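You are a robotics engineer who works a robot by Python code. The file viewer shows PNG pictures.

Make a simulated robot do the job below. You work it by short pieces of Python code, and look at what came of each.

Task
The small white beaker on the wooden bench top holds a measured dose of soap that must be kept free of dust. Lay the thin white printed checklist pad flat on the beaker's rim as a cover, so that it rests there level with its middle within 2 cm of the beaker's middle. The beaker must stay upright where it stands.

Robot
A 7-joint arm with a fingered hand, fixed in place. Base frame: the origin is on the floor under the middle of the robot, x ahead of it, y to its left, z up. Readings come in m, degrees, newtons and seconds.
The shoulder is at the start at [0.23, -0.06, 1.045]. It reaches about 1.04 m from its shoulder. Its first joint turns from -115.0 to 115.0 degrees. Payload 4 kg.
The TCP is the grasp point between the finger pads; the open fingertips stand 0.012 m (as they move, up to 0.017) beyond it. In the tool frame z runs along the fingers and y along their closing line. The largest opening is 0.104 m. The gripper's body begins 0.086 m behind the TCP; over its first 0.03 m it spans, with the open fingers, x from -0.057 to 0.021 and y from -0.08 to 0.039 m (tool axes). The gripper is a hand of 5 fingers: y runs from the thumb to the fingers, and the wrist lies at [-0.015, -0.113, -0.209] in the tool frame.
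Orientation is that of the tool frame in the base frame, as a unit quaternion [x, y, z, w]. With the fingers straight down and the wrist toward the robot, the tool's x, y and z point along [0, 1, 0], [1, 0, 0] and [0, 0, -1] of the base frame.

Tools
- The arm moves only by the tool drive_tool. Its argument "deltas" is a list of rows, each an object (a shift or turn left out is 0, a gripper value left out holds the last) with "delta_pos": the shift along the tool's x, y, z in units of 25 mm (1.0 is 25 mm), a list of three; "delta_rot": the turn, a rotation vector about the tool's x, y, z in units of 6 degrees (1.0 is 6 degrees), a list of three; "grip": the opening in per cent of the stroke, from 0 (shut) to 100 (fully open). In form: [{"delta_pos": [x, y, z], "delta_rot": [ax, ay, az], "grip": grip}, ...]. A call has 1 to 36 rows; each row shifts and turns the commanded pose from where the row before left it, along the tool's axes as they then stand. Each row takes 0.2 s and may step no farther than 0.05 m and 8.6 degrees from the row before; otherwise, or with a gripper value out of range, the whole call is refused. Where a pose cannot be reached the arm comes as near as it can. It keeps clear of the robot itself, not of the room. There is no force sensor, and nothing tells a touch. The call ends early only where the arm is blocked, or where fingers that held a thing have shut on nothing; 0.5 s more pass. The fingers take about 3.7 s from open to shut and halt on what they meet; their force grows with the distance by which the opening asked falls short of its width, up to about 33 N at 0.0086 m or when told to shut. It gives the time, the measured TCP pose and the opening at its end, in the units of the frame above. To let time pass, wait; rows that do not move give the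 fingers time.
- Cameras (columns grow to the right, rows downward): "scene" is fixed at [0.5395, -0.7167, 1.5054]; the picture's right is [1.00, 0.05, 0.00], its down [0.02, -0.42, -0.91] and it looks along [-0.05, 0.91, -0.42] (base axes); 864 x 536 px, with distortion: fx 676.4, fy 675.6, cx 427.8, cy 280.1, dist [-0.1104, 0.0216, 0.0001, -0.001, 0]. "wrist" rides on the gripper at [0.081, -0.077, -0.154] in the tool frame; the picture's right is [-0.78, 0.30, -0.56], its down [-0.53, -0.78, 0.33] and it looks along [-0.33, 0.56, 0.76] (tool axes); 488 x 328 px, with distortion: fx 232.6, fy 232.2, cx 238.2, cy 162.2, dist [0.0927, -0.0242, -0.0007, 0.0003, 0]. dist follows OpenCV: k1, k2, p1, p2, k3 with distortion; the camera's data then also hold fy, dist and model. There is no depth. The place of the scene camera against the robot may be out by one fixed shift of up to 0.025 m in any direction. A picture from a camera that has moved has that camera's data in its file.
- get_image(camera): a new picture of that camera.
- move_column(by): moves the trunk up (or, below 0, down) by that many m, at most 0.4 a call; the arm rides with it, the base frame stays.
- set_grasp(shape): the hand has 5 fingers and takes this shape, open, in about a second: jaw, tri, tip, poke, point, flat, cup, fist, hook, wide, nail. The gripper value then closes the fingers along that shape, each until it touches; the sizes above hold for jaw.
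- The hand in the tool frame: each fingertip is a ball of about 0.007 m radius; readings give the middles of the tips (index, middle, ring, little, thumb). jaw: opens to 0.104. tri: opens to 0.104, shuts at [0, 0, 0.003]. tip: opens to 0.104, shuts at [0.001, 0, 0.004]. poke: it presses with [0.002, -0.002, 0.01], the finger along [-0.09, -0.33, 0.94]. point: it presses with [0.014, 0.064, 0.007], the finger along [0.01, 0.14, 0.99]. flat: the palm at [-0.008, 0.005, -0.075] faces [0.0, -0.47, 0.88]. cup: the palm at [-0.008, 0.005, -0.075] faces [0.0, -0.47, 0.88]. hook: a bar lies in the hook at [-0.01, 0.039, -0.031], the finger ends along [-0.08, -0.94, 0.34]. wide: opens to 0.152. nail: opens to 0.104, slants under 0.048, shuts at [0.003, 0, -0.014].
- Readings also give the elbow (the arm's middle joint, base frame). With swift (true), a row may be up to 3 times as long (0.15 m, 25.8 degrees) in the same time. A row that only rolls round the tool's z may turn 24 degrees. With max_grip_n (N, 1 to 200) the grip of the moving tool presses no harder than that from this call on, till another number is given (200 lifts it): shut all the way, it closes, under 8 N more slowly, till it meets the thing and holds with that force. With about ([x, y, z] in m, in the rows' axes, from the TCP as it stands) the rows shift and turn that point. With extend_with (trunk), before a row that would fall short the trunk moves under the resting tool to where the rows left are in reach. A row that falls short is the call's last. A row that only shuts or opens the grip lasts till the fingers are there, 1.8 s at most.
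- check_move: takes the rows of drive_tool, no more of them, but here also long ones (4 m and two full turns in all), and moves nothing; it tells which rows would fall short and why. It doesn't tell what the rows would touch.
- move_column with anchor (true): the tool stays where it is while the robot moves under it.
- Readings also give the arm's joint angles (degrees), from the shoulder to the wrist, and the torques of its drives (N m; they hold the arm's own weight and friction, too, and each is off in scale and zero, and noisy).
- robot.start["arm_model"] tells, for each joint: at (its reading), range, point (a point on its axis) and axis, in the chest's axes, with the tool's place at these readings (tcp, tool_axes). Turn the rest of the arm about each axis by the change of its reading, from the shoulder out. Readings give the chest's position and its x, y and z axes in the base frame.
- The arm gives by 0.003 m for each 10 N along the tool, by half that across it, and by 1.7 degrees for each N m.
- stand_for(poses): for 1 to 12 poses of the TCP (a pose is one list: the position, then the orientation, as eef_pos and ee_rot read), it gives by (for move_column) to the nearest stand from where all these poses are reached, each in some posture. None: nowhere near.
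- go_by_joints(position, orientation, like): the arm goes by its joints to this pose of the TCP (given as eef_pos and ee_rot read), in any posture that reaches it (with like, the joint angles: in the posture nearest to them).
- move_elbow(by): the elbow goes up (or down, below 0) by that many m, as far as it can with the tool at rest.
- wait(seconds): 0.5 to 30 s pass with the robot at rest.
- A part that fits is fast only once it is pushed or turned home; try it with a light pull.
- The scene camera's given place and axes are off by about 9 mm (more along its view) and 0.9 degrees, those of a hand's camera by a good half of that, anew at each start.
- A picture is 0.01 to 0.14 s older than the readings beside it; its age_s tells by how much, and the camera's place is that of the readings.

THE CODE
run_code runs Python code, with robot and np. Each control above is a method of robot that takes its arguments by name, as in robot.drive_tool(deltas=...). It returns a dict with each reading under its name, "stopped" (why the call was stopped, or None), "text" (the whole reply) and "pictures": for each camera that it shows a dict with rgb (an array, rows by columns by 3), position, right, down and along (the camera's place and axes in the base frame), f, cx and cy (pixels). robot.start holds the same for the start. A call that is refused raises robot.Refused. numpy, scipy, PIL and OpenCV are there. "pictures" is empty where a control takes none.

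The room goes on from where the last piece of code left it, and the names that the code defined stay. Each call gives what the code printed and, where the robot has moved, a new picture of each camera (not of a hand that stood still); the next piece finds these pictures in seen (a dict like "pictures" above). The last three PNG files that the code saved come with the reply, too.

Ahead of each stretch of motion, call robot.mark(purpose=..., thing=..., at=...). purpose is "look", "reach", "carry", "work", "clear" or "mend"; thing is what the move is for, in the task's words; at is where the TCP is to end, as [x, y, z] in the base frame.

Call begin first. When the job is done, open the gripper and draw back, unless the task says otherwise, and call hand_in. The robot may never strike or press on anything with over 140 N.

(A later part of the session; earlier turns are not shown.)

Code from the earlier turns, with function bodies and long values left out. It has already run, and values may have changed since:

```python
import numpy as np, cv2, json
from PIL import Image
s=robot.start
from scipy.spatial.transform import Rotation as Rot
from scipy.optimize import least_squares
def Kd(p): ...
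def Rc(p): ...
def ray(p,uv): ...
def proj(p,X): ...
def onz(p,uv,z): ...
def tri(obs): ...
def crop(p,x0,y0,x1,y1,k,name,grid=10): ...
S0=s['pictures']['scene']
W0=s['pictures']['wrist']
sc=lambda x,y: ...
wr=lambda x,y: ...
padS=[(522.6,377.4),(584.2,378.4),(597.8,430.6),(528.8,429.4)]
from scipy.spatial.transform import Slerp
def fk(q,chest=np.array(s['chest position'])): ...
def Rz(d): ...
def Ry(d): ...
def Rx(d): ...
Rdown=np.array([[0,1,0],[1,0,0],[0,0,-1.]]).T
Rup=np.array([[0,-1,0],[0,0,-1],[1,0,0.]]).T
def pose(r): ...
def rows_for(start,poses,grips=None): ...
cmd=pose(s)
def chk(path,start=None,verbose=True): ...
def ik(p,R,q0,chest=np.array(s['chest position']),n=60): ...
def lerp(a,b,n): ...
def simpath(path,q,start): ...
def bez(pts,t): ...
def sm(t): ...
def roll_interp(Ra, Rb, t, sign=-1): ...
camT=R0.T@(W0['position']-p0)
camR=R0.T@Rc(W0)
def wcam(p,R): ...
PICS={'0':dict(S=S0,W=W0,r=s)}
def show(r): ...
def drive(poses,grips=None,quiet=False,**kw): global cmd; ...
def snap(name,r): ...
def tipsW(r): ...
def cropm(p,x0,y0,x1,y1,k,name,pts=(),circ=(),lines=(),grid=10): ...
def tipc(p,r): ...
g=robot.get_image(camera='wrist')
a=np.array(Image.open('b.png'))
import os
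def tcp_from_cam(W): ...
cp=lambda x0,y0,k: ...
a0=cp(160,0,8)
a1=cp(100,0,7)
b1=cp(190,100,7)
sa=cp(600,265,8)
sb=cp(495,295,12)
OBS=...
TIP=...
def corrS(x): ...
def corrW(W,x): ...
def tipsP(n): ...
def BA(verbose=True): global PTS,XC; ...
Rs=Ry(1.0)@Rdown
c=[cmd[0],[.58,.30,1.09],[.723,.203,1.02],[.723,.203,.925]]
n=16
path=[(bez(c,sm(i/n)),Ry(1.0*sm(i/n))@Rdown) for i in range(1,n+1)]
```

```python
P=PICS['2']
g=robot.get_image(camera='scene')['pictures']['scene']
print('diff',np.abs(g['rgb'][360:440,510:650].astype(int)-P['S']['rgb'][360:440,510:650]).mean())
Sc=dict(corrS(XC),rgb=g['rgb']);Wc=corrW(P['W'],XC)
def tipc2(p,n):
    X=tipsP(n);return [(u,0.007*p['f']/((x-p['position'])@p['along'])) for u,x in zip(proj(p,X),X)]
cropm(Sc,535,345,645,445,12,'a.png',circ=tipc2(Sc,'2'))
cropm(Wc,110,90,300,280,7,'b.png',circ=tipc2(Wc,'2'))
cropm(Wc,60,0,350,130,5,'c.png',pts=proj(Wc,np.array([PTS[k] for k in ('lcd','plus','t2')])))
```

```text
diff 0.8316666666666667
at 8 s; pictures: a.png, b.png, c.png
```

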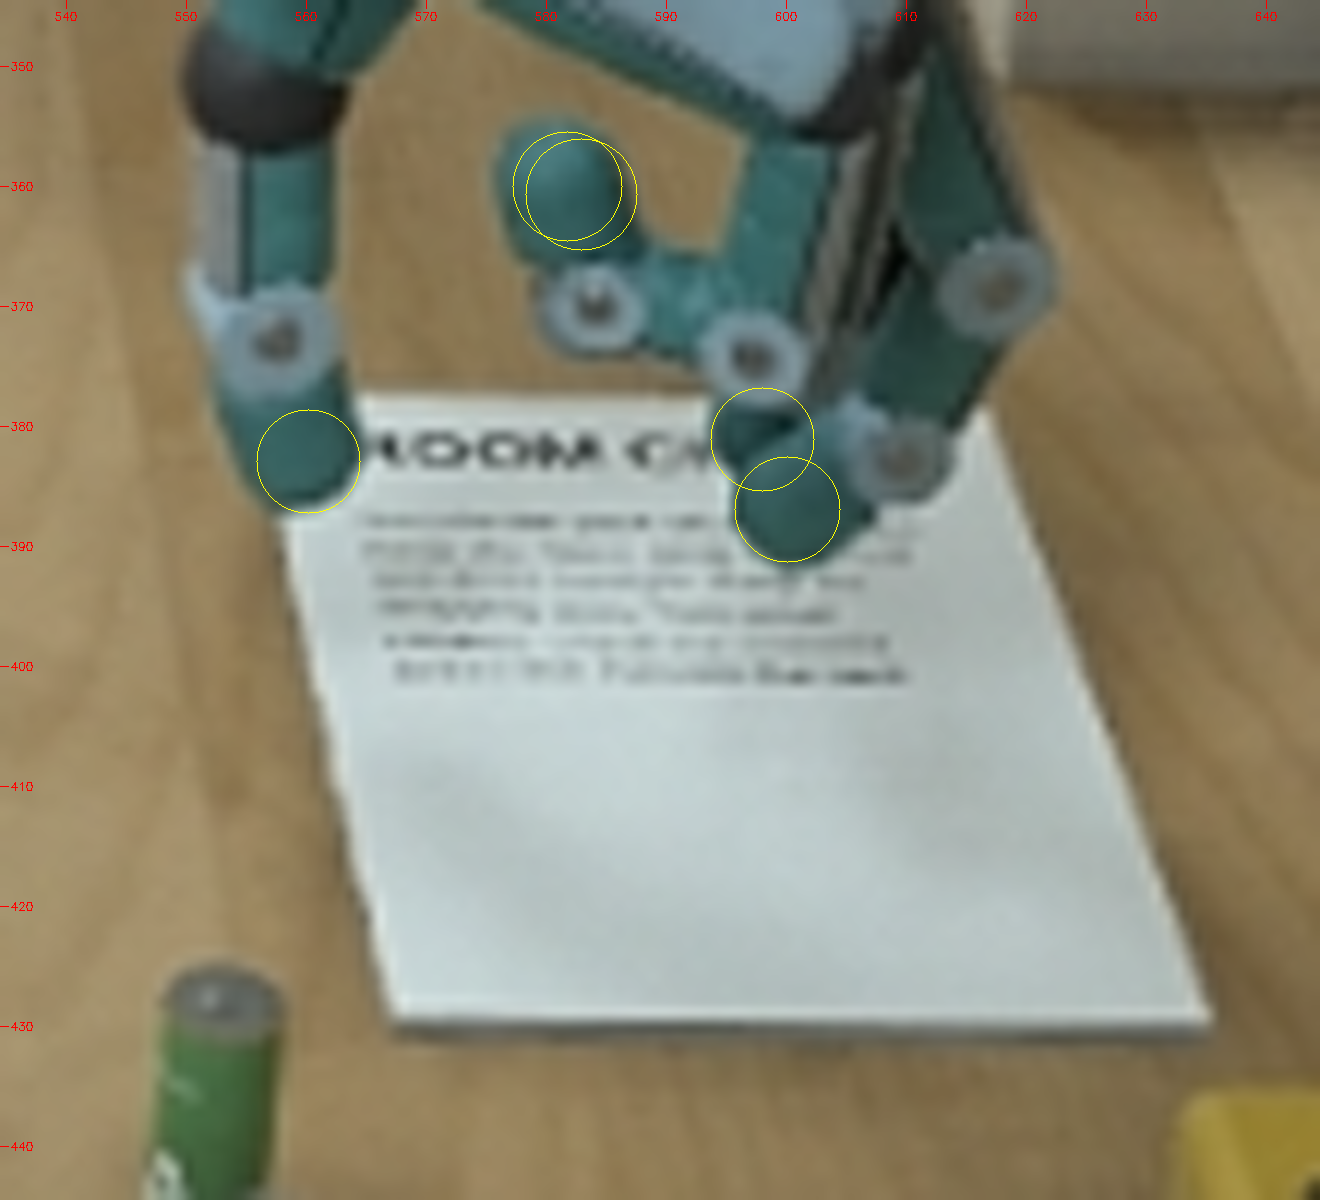

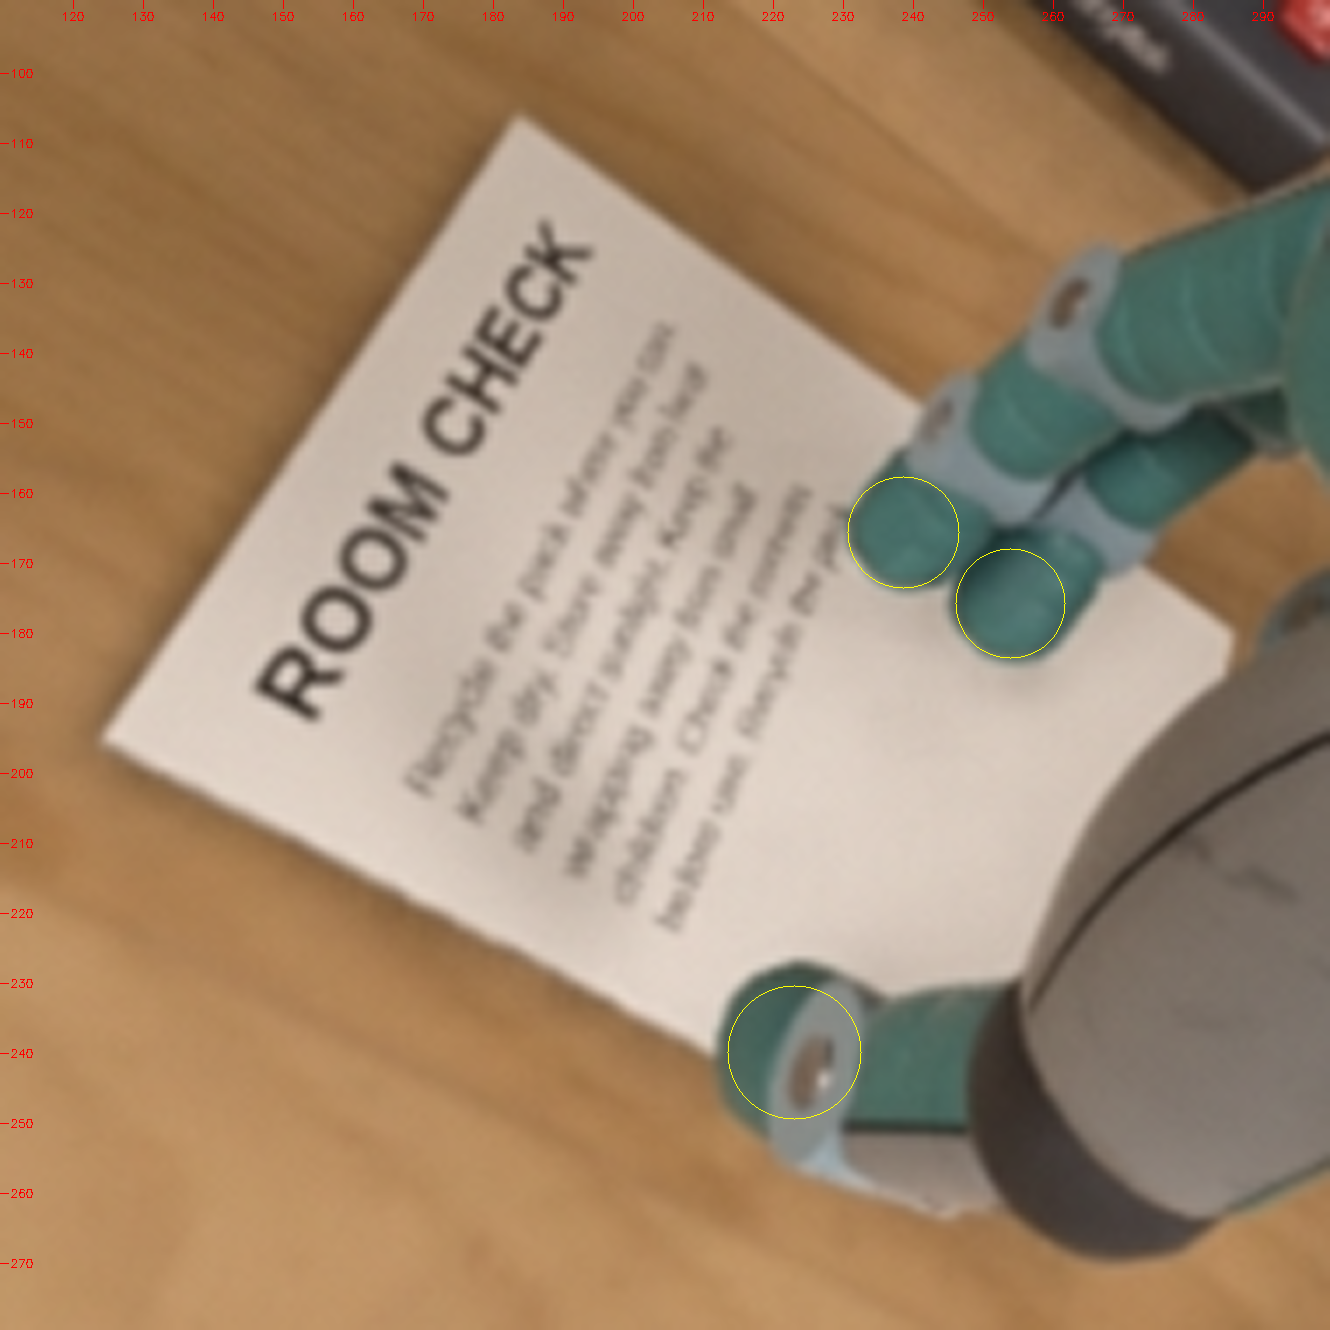

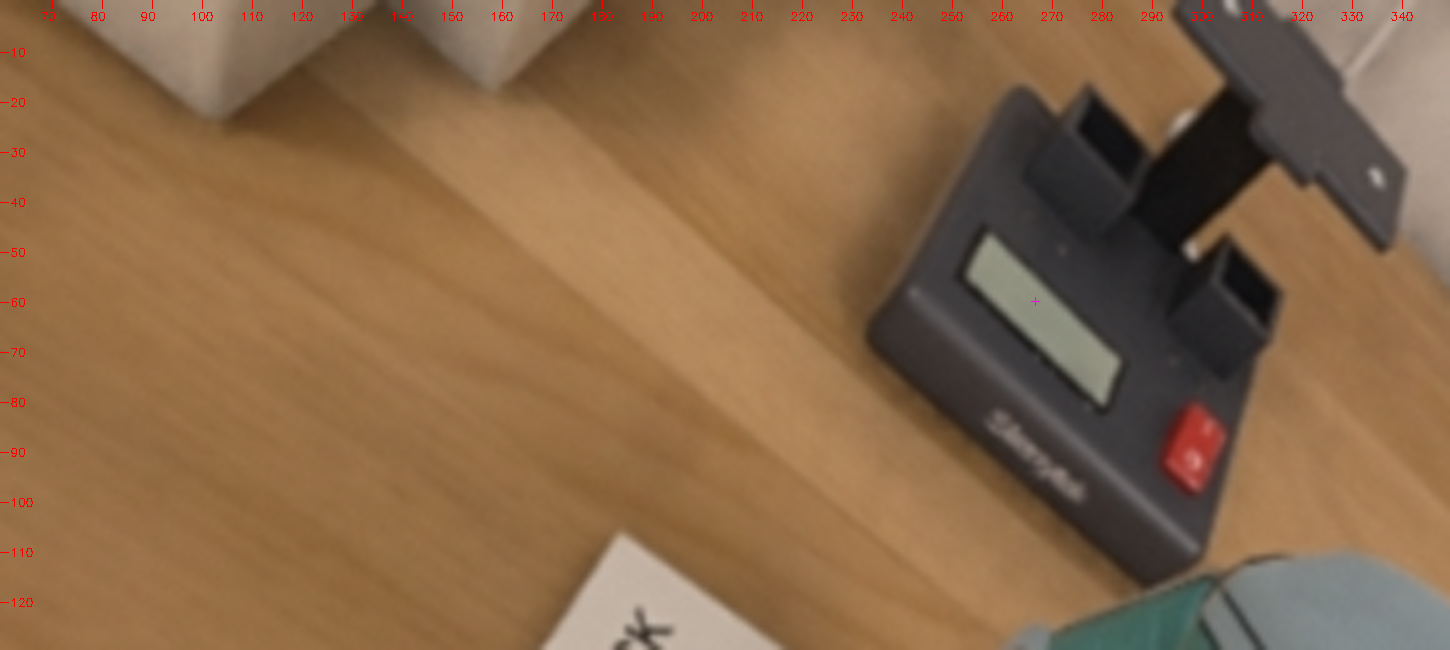

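```python
s2=cp(535,345,12);b2=cp(110,90,7);c2=cp(60,0,5)
OBS['lcd'].append(('2',c2(1047,323)))
OBS['plus'].append(('2',c2(1231,2)))
OBS['plus2']=[('S',sa(1188,858)),('2',c2(1376,176))]
OBS['lcdA']=[('S',sa(716,911)),('2',c2(963,271))]
OBS['lcdB']=[('S',sa(812,911)),('2',c2(989,231))]
OBS['lcdC']=[('S',sa(884,1041)),('2',c2(1123,365))]
OBS['lcdD']=[('S',sa(785,1041)),('2',c2(1105,409))]
OBS['t3']=[('S',sa(153,697)),('0',a0(757,485)),('1',a1(897,640)),('2',c2(214,124))]
OBS['qFR']=[('S',s2(980,395)),('2',b2(519,113))]
OBS['qNR']=[('S',s2(1214,1021)),('2',b2(1236,635))]
TIP+=[('2','S',4,s2(298,458)),('2','S',1,s2(790,512)),('2','W',0,b2(904,536)),('2','W',1,b2(1009,604)),('2','W',4,b2(793,1042))]
BA()
Sc=corrS(XC);Wc=corrW(PICS['2']['W'],XC)
zt=(PTS['qFR'][2]+PTS['qNR'][2])/2
Q=np.array([onz(Wc,b2(100,741),zt),onz(Wc,b2(519,113),zt),onz(Wc,b2(1236,635),zt),onz(Sc,s2(393,1020),zt)]);print(Q,[np.linalg.norm(Q[i]-Q[(i+1)%4]).round(4) for i in range(4)],Q.mean(0))
zb=zt-.003
print('edge S',[onz(Sc,sc(*u),zb) for u in [(157,152),(163,640),(180,1380)]])
print('edge W0',[onz(corrW(W0,XC),u,zb) for u in [(160,61.5),(254,133),wr(245,0)]])
print('edge W1',[onz(corrW(PICS['1']['W'],XC),b1(*u),zb) for u in [(0,520),(480,815)]])
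```

```text
S shift [ 0.0014 -0.0031  0.0152] rot [0.0991 0.639  0.3375] W shift [-0.0008 -0.0029  0.001 ] rot [ 0.1165 -0.5896 -0.6432] cost 27.206998446440902 87
led [0.9062 0.4469 0.9496] [2.  1.6 2. ]
sp1 [0.7701 0.5286 0.8837] [2.  1.6 2.3]
sp2 [0.7702 0.5076 0.8826] [1.9 1.6 2.2]
sp3 [0.7367 0.5287 0.8833] [1.9 1.6 2.3]
sp4 [0.7362 0.5082 0.8825] [1.8 1.5 2.2]
spe [0.6213 0.5179 0.8835] [1.5 1.5 2.1]
t1 [0.8219 0.4495 0.9137] [1.8 1.5 2. ]
t2 [0.8216 0.3718 0.9137] [1.6 1.5 1.7]
feed [0.9061 0.3871 0.9523] [1.8 1.5 1.8]
lcd [0.9242 0.2193 0.9056] [1.5 0.9 1.3]
box [0.9376 0.3491 0.9836] [1.7 1.6 1.6]
plus [0.9774 0.2305 0.963 ] [1.6 1.  1.1]
pFL [0.6381 0.2731 0.8844] [1.1 1.8 1.6]
pFR [0.7442 0.2737 0.8841] [1.2 1.4 1.5]
pNR [0.744  0.1265 0.8846] [1.1 1.6 1.6]
plus2 [0.9778 0.1745 0.9629] [1.5 1.1 1.1]
lcdA [0.9143 0.2446 0.9056] [1.5 0.9 1.3]
lcdB [0.934  0.2436 0.9061] [1.6 1.  1.4]
lcdC [0.9336 0.1943 0.9065] [1.4 1.  1.2]
lcdD [0.9136 0.1946 0.9062] [1.4 0.9 1.2]
t3 [0.8226 0.3707 0.8808] [1.5 1.2 1.7]
qFR [0.7999 0.2764 0.8855] [1.2 0.8 1.5]
qNR [0.8025 0.1294 0.8852] [0.9 0.9 1.1]
  res ('t1', '0') [ 0.3 -1.8]
  res ('tip', '0', 'S', 2) [-2.1  0.9]
  res ('tip', '0', 'W', 4) [-0.6 -2.2]
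  res ('tip', '1', 'W', 4) [ 1.7 -0.9]
  res ('tip', '2', 'S', 1) [-0.3 -1.6]
[[0.696  0.2747 0.8853]
 [0.8002 0.2764 0.8853]
 [0.8026 0.1295 0.8853]
 [0.6968 0.1266 0.8853]] [np.float64(0.1042), np.float64(0.147), np.float64(0.1058), np.float64(0.1481)] [0.7489 0.2018 0.8853]
edge S [array([0.5689, 1.026 , 0.8823]), array([0.566 , 0.3687, 0.8823]), array([ 0.5675, -0.0905,  0.8823])]
edge W0 [array([0.562 , 0.5647, 0.8823]), array([0.5711, 0.2801, 0.8823]), array([0.5593, 0.733 , 0.8823])]
edge W1 [array([0.5668, 0.3599, 0.8823]), array([0.5694, 0.1793, 0.8823])]
at 8 s; pictures: none, as the robot has not moved
```

```python
robot.mark(purpose='reach',thing='checklist pad',at=[0.780,0.202,0.894])
Rs=Ry(1.5)@Rdown
def curve(c,Ra,Rb,n,ease=sm):
    sl=Slerp([0,1],Rot.from_matrix([Ra,Rb]))
    return [(bez(c,ease(i/n)),sl(ease(i/n)).as_matrix()) for i in range(1,n+1)]
path=curve([cmd[0],[.765,.202,.925],[.780,.202,.925],[.780,.202,.899]],cmd[1],Rs,8)
r=drive(path)
snap('3',r);print(tcp_from_cam(PICS['3']['W']))
def look(n,sbox=None,wbox=None,ks=12,kw=7,**kw2):
    P=PICS[n];Sc=dict(corrS(XC),rgb=P['S']['rgb']);Wc=corrW(P['W'],XC)
    L=kw2.get('lines',())
    if sbox: cropm(Sc,*sbox,ks,'a.png',circ=tipc2(Sc,n) if kw2.get('tips',True) else (),lines=[proj(Sc,l) for l in L])
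    if wbox: cropm(Wc,*wbox,kw,'b.png',circ=tipc2(Wc,n) if kw2.get('tips',True) else (),lines=[proj(Wc,l) for l in L])
    return Sc,Wc
look('3',(545,355,665,445),(30,70,300,290),10,5);
```

```text
t 10.0 stop None pos [0.7785 0.2015 0.8989] err mm [-1.5 -0.5 -0.1] rot err [0.   0.28 0.  ] w 0.0465
  q [-40.3, 31.0, -14.0, 113.3, -61.7, 11.1, 88.6] tau [-0.06, -16.66, -1.53, -7.91, -0.38, -0.52, 0.23] chest [0.2295, 0.0006, 1.0443]
  tips [[0.0094, 0.0308, 0.0041], [-0.0079, 0.0311, 0.0039], [-0.0252, -0.0069, -0.0548], [-0.0372, -0.0076, -0.0607], [-0.0002, -0.0316, 0.0036]]
(array([0.7785, 0.2019, 0.8993]), array([[-0.0016,  0.9996, -0.0289],
       [ 1.    ,  0.0016,  0.0001],
       [ 0.0001, -0.0289, -0.9996]]))
at 10 s; pictures: scene, wrist, a.png, b.png
```

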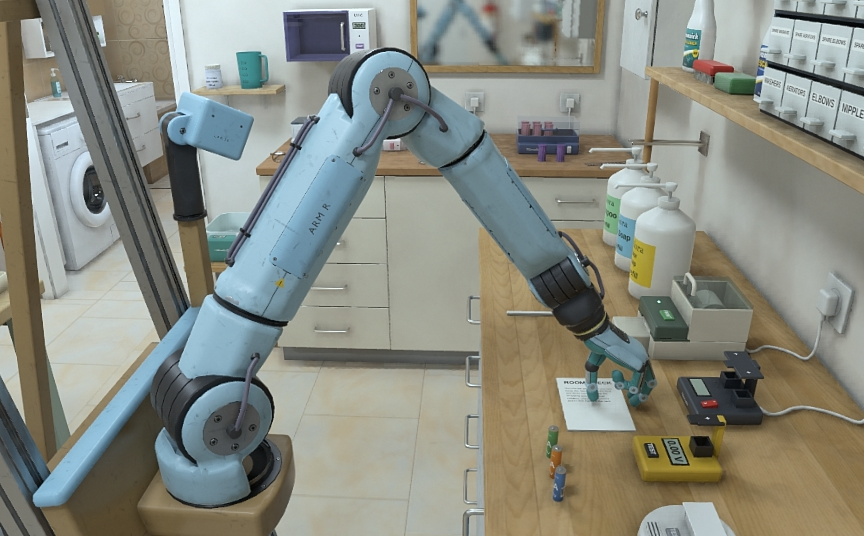

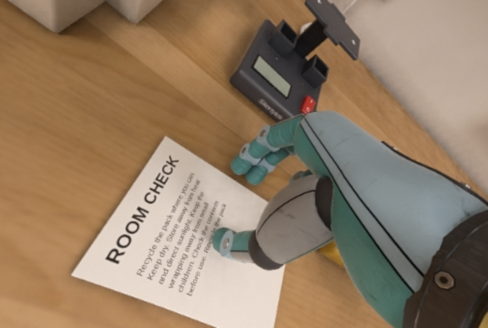

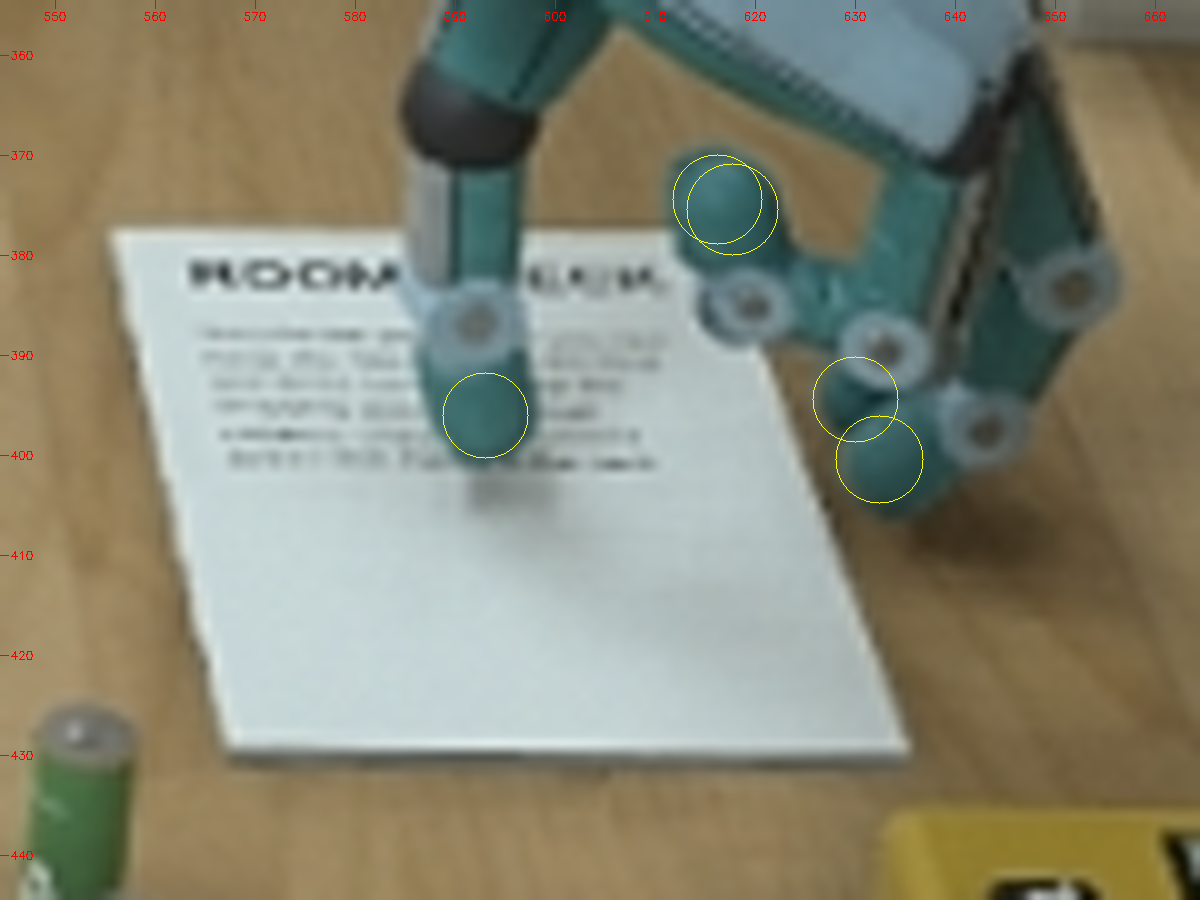

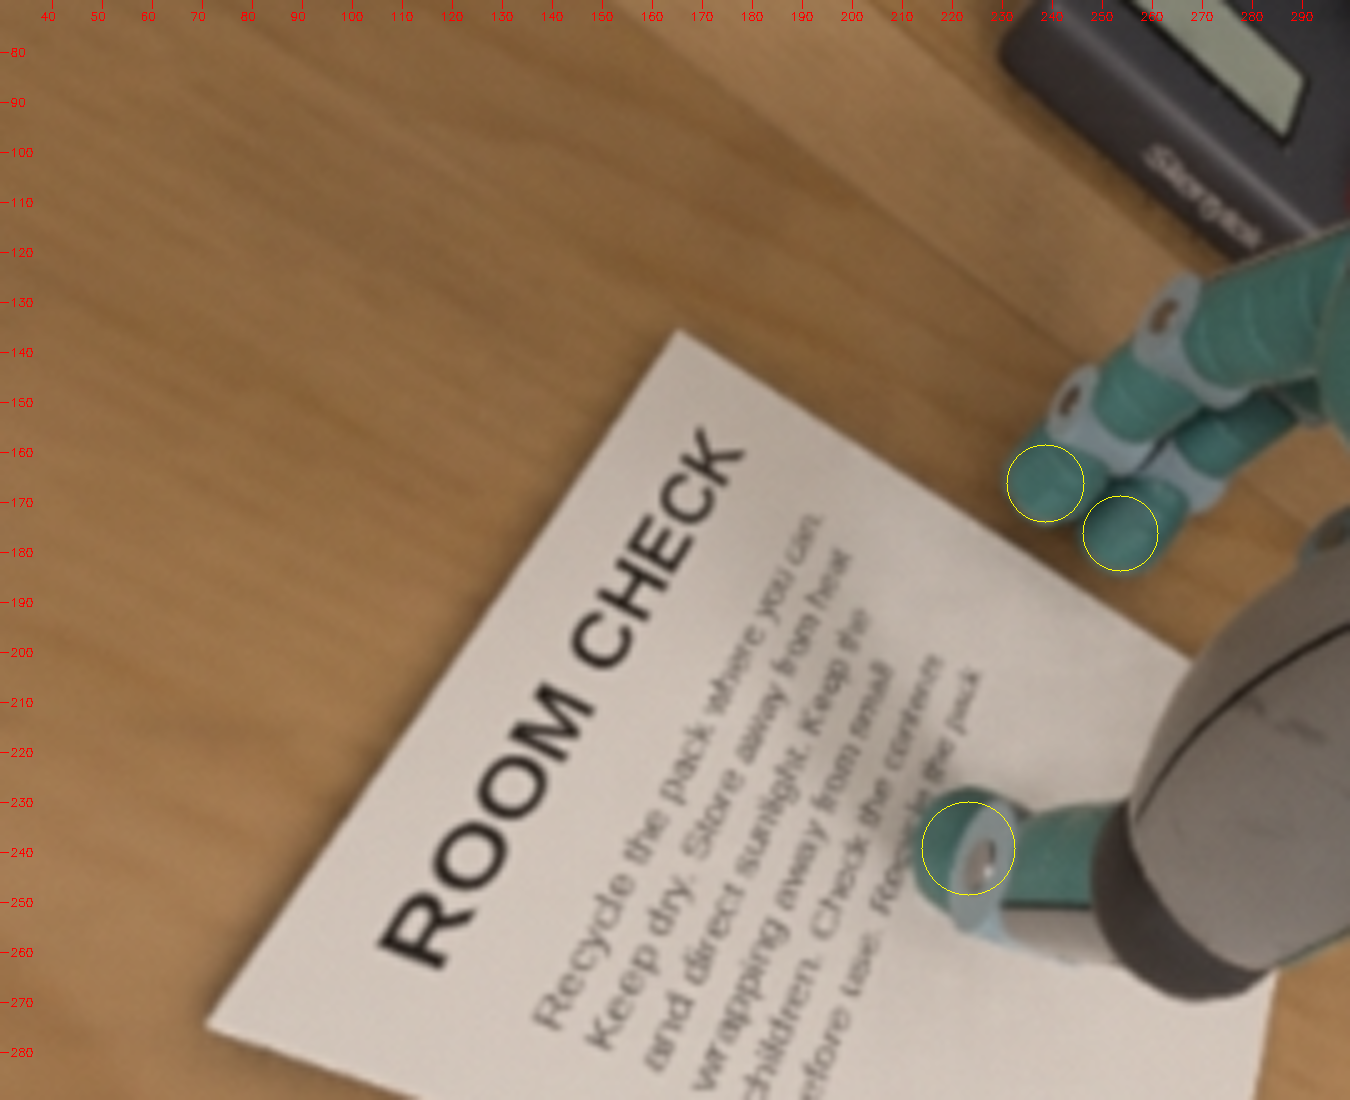

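```python
s3=cp(545,355,10);b3=cp(30,70,5)
OBS['qFL']=[('S',s3(109,229)),('2',b2(100,741)),('3',b3(204,1025))]
OBS['qFR'].append(('3',b3(678,327)))
OBS['lcdC'].append(('3',b3(1306,80)));OBS['lcdD'].append(('3',b3(1287,138)))
TIP+=[('3','S',4,s3(482,415)),('3','S',1,s3(884,465))]
import io,contextlib
with contextlib.redirect_stdout(io.StringIO()): BA()
print({k:PTS[k] for k in('qFL','qFR','qNR')})
tau0=np.array(r['joint torques'])
for z in (0.896,0.8945,0.893,0.8915):
    r=drive([(np.array([.780,.202,(cmd[0][2]+z)/2]),Rs),(np.array([.780,.202,z]),Rs)])
    d=np.array(r['joint torques'])-tau0;print('   dtau',d)
    if d[1]>1.0: break
snap('4',r);print(tcp_from_cam(PICS['4']['W']))
look('4',(545,355,665,445),None,10,5);
```

```text
{'qFL': array([0.6958, 0.2746, 0.8848]), 'qFR': array([0.7992, 0.2765, 0.8858]), 'qNR': array([0.8024, 0.1294, 0.8855])}
t 10.9 stop None pos [0.7785 0.2002 0.8957] err mm [-1.5 -1.8 -0.3] rot err [0.   0.28 0.16] w 0.0465
  q [-40.8, 31.4, -14.8, 113.3, -62.1, 10.5, 89.3] tau [0.47, -17.0, -1.45, -8.5, -0.41, -0.53, 0.22] chest [0.2308, 0.001, 1.0439]
  tips [[0.0094, 0.0308, 0.0041], [-0.0079, 0.0311, 0.0039], [-0.0252, -0.0069, -0.0548], [-0.0372, -0.0076, -0.0607], [-0.0002, -0.0316, 0.0036]]
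   dtau [ 0.53 -0.34  0.08 -0.59 -0.03 -0.01 -0.01]
t 11.5 stop None pos [0.7796 0.2003 0.8955] err mm [-0.4 -1.7  1. ] rot err [0.   0.28 0.  ] w 0.0465
  q [-41.0, 31.6, -15.1, 113.3, -62.2, 10.3, 89.5] tau [0.43, -16.88, -1.15, -7.68, -0.21, -0.29, 0.16] chest [0.2307, 0.001, 1.0439]
  tips [[0.0094, 0.0308, 0.0041], [-0.0079, 0.0311, 0.0039], [-0.0252, -0.0069, -0.0548], [-0.0372, -0.0076, -0.0607], [-0.0002, -0.0316, 0.0036]]
   dtau [ 0.49 -0.22  0.38  0.23  0.17  0.23 -0.07]
t 12.1 stop None pos [0.7792 0.2006 0.8952] err mm [-0.8 -1.4  2.2] rot err [0.   0.28 0.16] w 0.0468
  q [-40.8, 31.6, -14.8, 113.3, -62.0, 10.4, 89.3] tau [0.22, -14.9, -0.77, -6.15, -0.22, -0.25, 0.13] chest [0.2305, 0.001, 1.044]
  tips [[0.0094, 0.0308, 0.0041], [-0.0079, 0.0311, 0.0039], [-0.0252, -0.0069, -0.0548], [-0.0372, -0.0076, -0.0607], [0.0, -0.0314, 0.0034]]
   dtau [ 0.28  1.76  0.76  1.76  0.16  0.27 -0.1 ]
(array([0.779 , 0.203 , 0.8943]), array([[-0.0042,  0.9996, -0.0292],
       [ 1.    ,  0.0042,  0.0017],
       [ 0.0018, -0.0292, -0.9996]]))
at 12 s; pictures: scene, wrist, a.png
```

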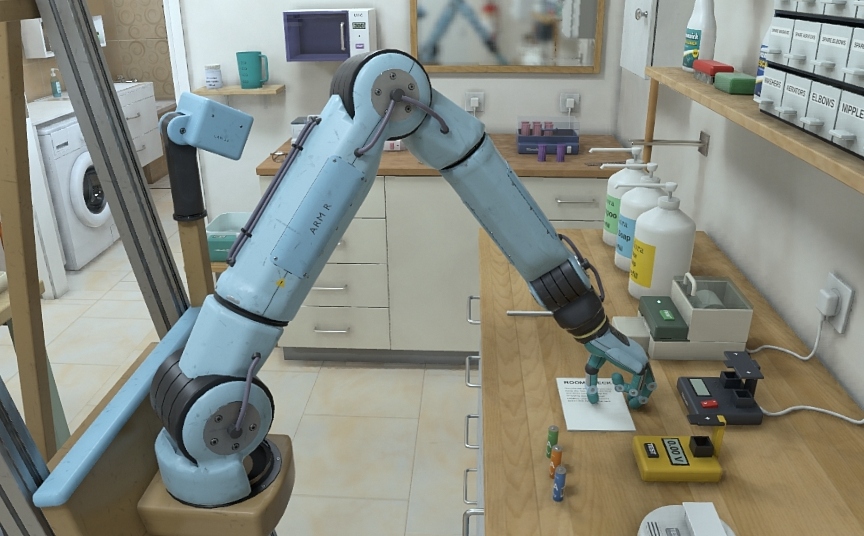

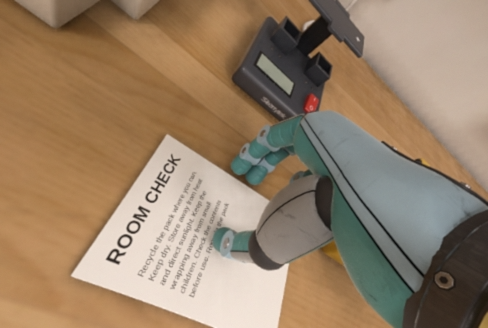

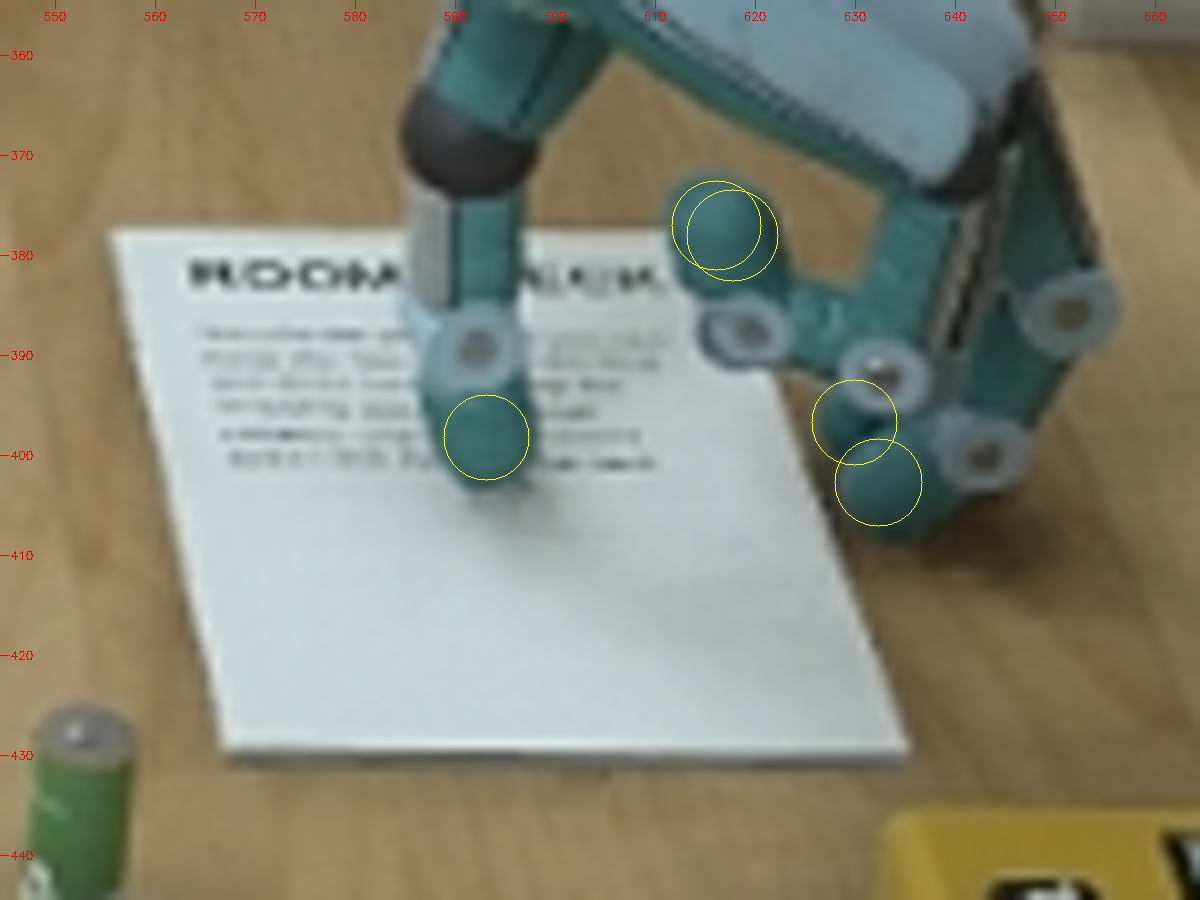

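```python
def rest_path(pe,yg):
    c2=[pe,pe+[0,0,.06],[.475,yg,.95],[.50,yg,.886]]
    path=[(bez(c2,t),roll_interp(Rs,Rup,np.clip((t-.08)/.92,0,1))) for t in np.linspace(0,1,13)[1:]]
    path+=[([.543,yg,.885],Rup),([.56,yg,1.0],Rup),([.70,.625,1.0],Rz(0)@Rup),([.70,.625,.96],Rz(0)@Rup)]
    return path
ok={}
for dy in (.03,.05):
    pe=np.array([.613,.202+dy,.893])
    ok[dy]=chk([(pe,Rs)]+rest_path(pe,pe[1]+.047))
if 'every row' in ok[.05]:
    robot.mark(purpose='work',thing='checklist pad',at=[0.613,0.252,0.893])
    a=cmd[0];b=a+(pe-a)*0.68
    r=drive(curve([a,b],Rs,Rs,14))
    snap('5',r);print(tcp_from_cam(PICS['5']['W']))
    look('5',(465,345,595,435),(0,110,300,328),10,5);
```

```text
every row is in reach
    every row is in reach
t 15.6 stop None pos [0.6654 0.2333 0.8954] err mm [-1.  -2.7  2.4] rot err [0.   0.12 0.  ] w 0.0466
  q [-69.4, 28.3, -34.7, 126.3, -71.2, 7.5, 111.3] tau [-0.15, -12.18, -1.55, -4.48, -0.18, -0.31, 0.11] chest [0.2305, 0.0011, 1.0442]
  tips [[0.008, 0.0309, 0.0042], [-0.0086, 0.031, 0.0044], [-0.0252, -0.0069, -0.0548], [-0.0372, -0.0076, -0.0607], [0.0, -0.0314, 0.0034]]
(array([0.6664, 0.2365, 0.8951]), array([[-0.0001,  0.9997, -0.0257],
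       [ 1.    ,  0.0001,  0.0006],
       [ 0.0006, -0.0257, -0.9997]]))
at 16 s; pictures: scene, wrist, a.png, b.png
```

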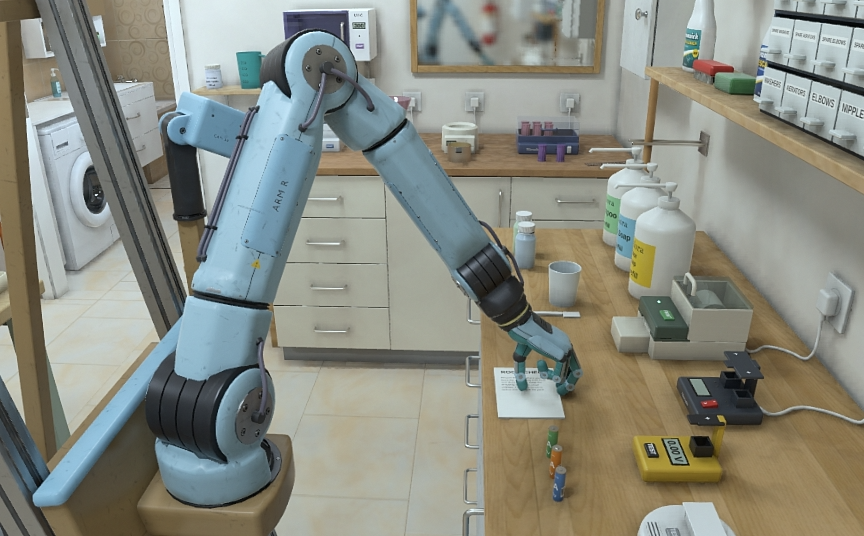

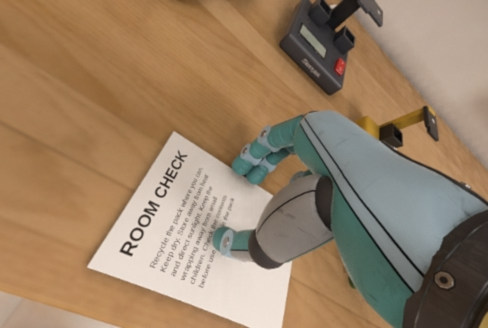

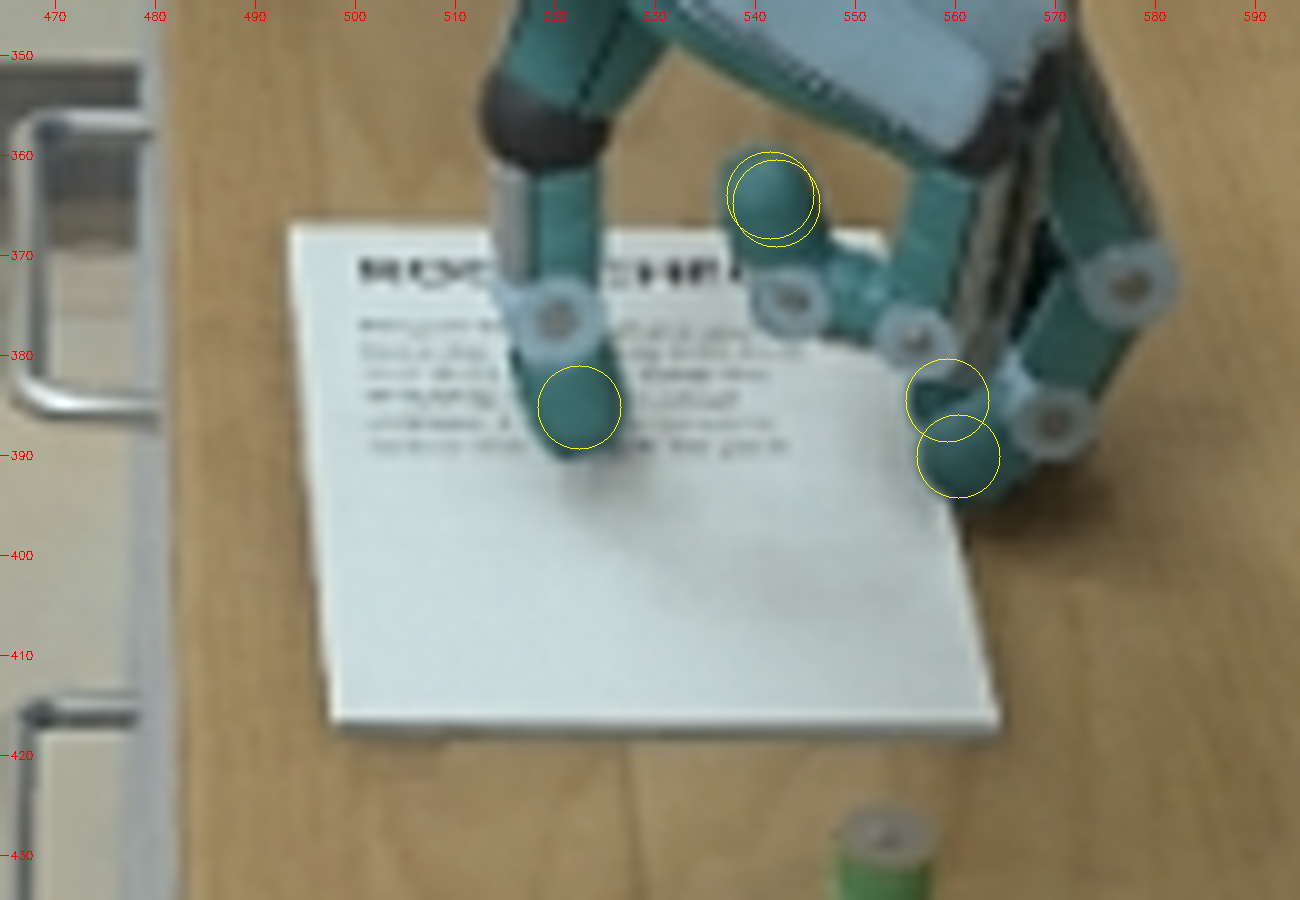

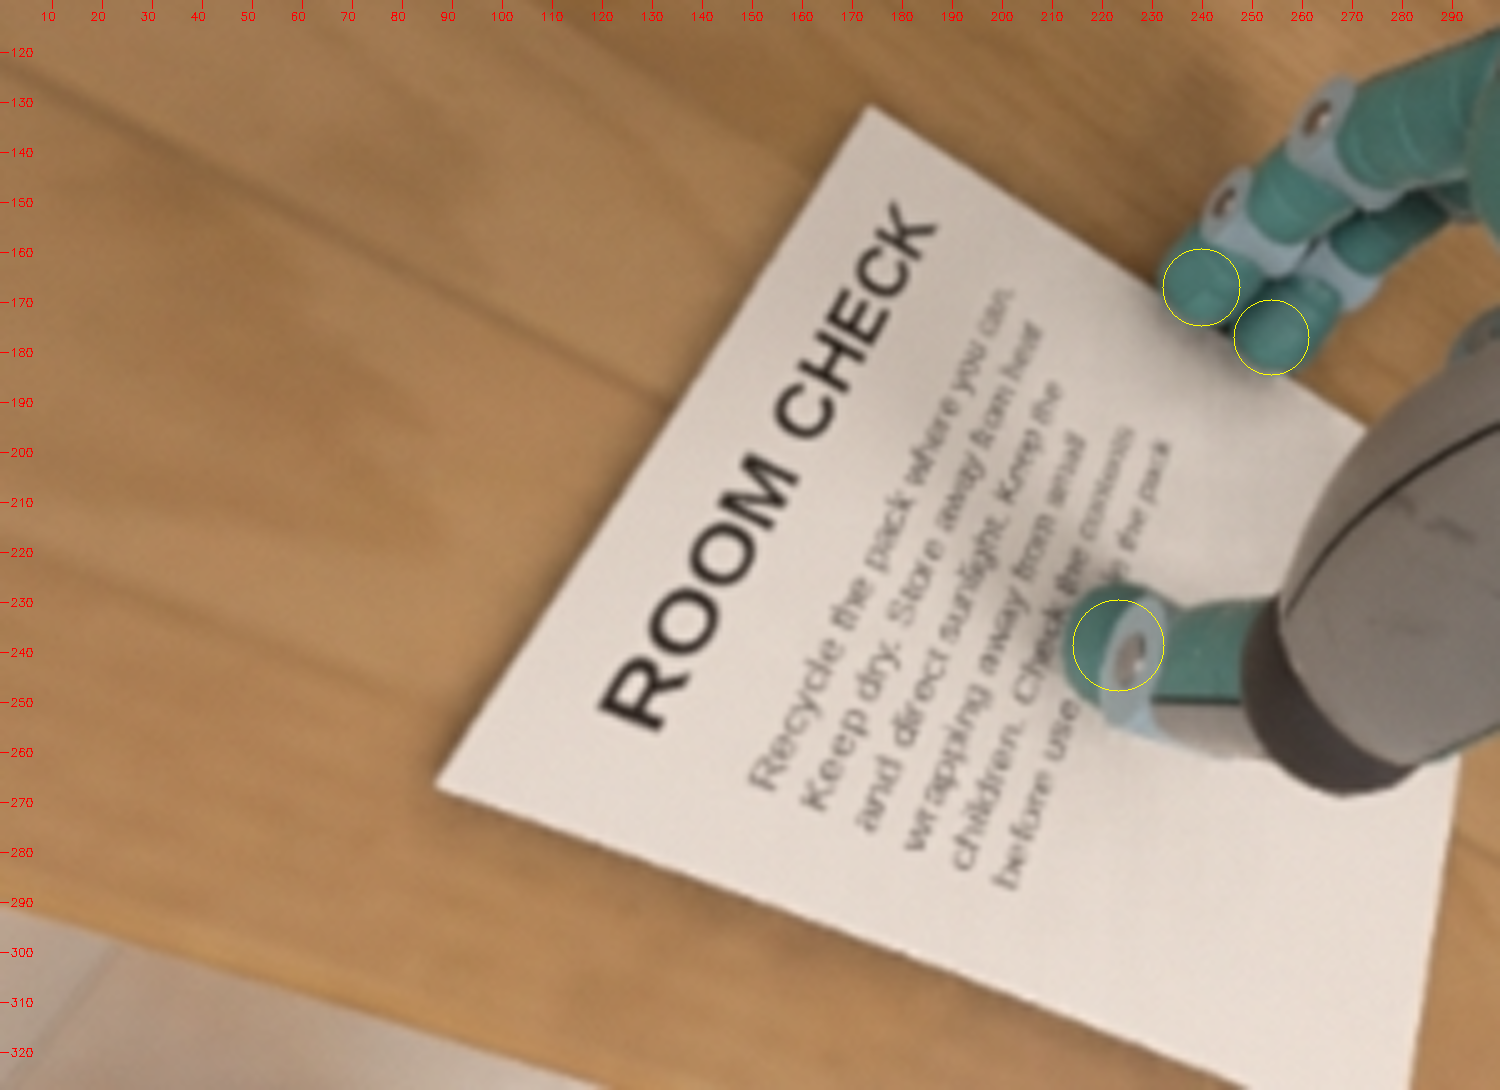

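```python
s5=cp(465,345,10);b5=cp(0,110,5)
Sc,Wc=look('5');zt=.8853;zb=.8823
print('pad W',[onz(Wc,b5(*u),zt) for u in [(433,785),(869,102),(1250,1089),(1411,1089)]])
print('pad S',[onz(Sc,s5(*u),zt) for u in [(287,225),(333,720),(1001,722)]])
print('edge W',[onz(Wc,b5(*u),zb) for u in [(0,907),(620,1089)]], 'bevel',[onz(Wc,b5(*u),zb) for u in [(100,907),(600,1062)]])
print('edge S',[onz(Sc,s5(*u),zb) for u in [(168,225),(179,720)]])
print(chk([(np.array([.611,.252,.893]),Rs)]+rest_path(np.array([.611,.252,.893]),.297)))
print(PICS['5']['r']['text'])
```

```text
pad W [array([0.5896, 0.3052, 0.8853]), array([0.6928, 0.3081, 0.8853]), array([0.5924, 0.1885, 0.8853]), array([0.6008, 0.1586, 0.8853])]
pad S [array([0.5882, 0.3039, 0.8853]), array([0.5918, 0.1571, 0.8853]), array([0.6968, 0.1601, 0.8853])]
edge W [array([0.5698, 0.3302, 0.8823]), array([0.5703, 0.2703, 0.8823])] bevel [array([0.5718, 0.3236, 0.8823]), array([0.5719, 0.2738, 0.8823])]
edge S [array([0.5673, 0.3079, 0.8823]), array([0.5678, 0.1603, 0.8823])]
    every row is in reach
every row is in reach
time_s: 15.6
eef_pos: [0.6654, 0.2333, 0.8954]
ee_rot: [0.707, 0.707, -0.01, -0.01]
grip_width: 0.0466
shape: tri
fingertips: [[0.008, 0.0309, 0.0042], [-0.0086, 0.031, 0.0044], [-0.0252, -0.0069, -0.0548], [-0.0372, -0.0076, -0.0607], [0.0, -0.0314, 0.0034]]
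joint angles: [-69.4, 28.3, -34.7, 126.3, -71.2, 7.5, 111.3]
joint torques: [-0.15, -12.18, -1.55, -4.48, -0.18, -0.31, 0.11]
elbow: [0.3328, 0.1446, 1.4049]
joints allow a turn about the tool's z of: [190.0, -300.0]
trunk travel left (down, up): [-0.58, 0.33]
chest position: [0.2305, 0.0011, 1.0442]
chest axes: [[1.0, 0.0, -0.0008], [0.0, 1.0, -0.0004], [0.0008, 0.0004, 1.0]]
at 16 s; pictures: scene, wrist
```

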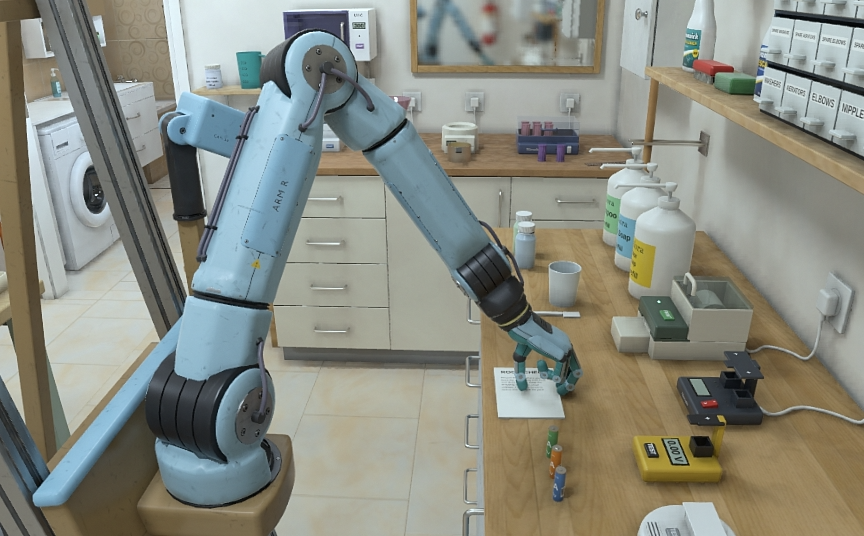

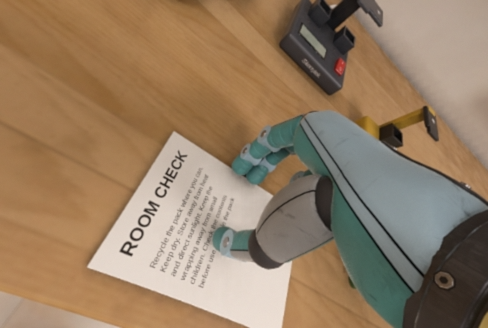

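```python
pe=np.array([.609,.250,.8935])
robot.mark(purpose='work',thing='checklist pad',at=pe.tolist())
r=drive(curve([cmd[0],pe],Rs,Rs,9))
snap('6',r);print(tcp_from_cam(PICS['6']['W']))
look('6',(440,340,570,430),(0,110,300,328),10,5);
```

```text
t 18.1 stop None pos [0.6073 0.2487 0.8956] err mm [-1.7 -1.3  2.1] rot err [-0.08 -0.12  0.16] w 0.0466
  q [-81.6, 26.6, -40.0, 131.7, -73.7, 9.5, 119.9] tau [0.23, -11.41, -2.41, -5.8, -0.2, -0.01, 0.22] chest [0.2306, 0.0011, 1.0435]
  tips [[0.0084, 0.0297, 0.0036], [-0.0087, 0.0298, 0.0033], [-0.0252, -0.0069, -0.0548], [-0.0372, -0.0076, -0.0607], [-0.0004, -0.0318, 0.0032]]
(array([0.6087, 0.2493, 0.8964]), array([[-0.0015,  0.9997, -0.0245],
       [ 1.    ,  0.0014, -0.0023],
       [-0.0023, -0.0245, -0.9997]]))
at 18 s; pictures: scene, wrist, a.png, b.png
```

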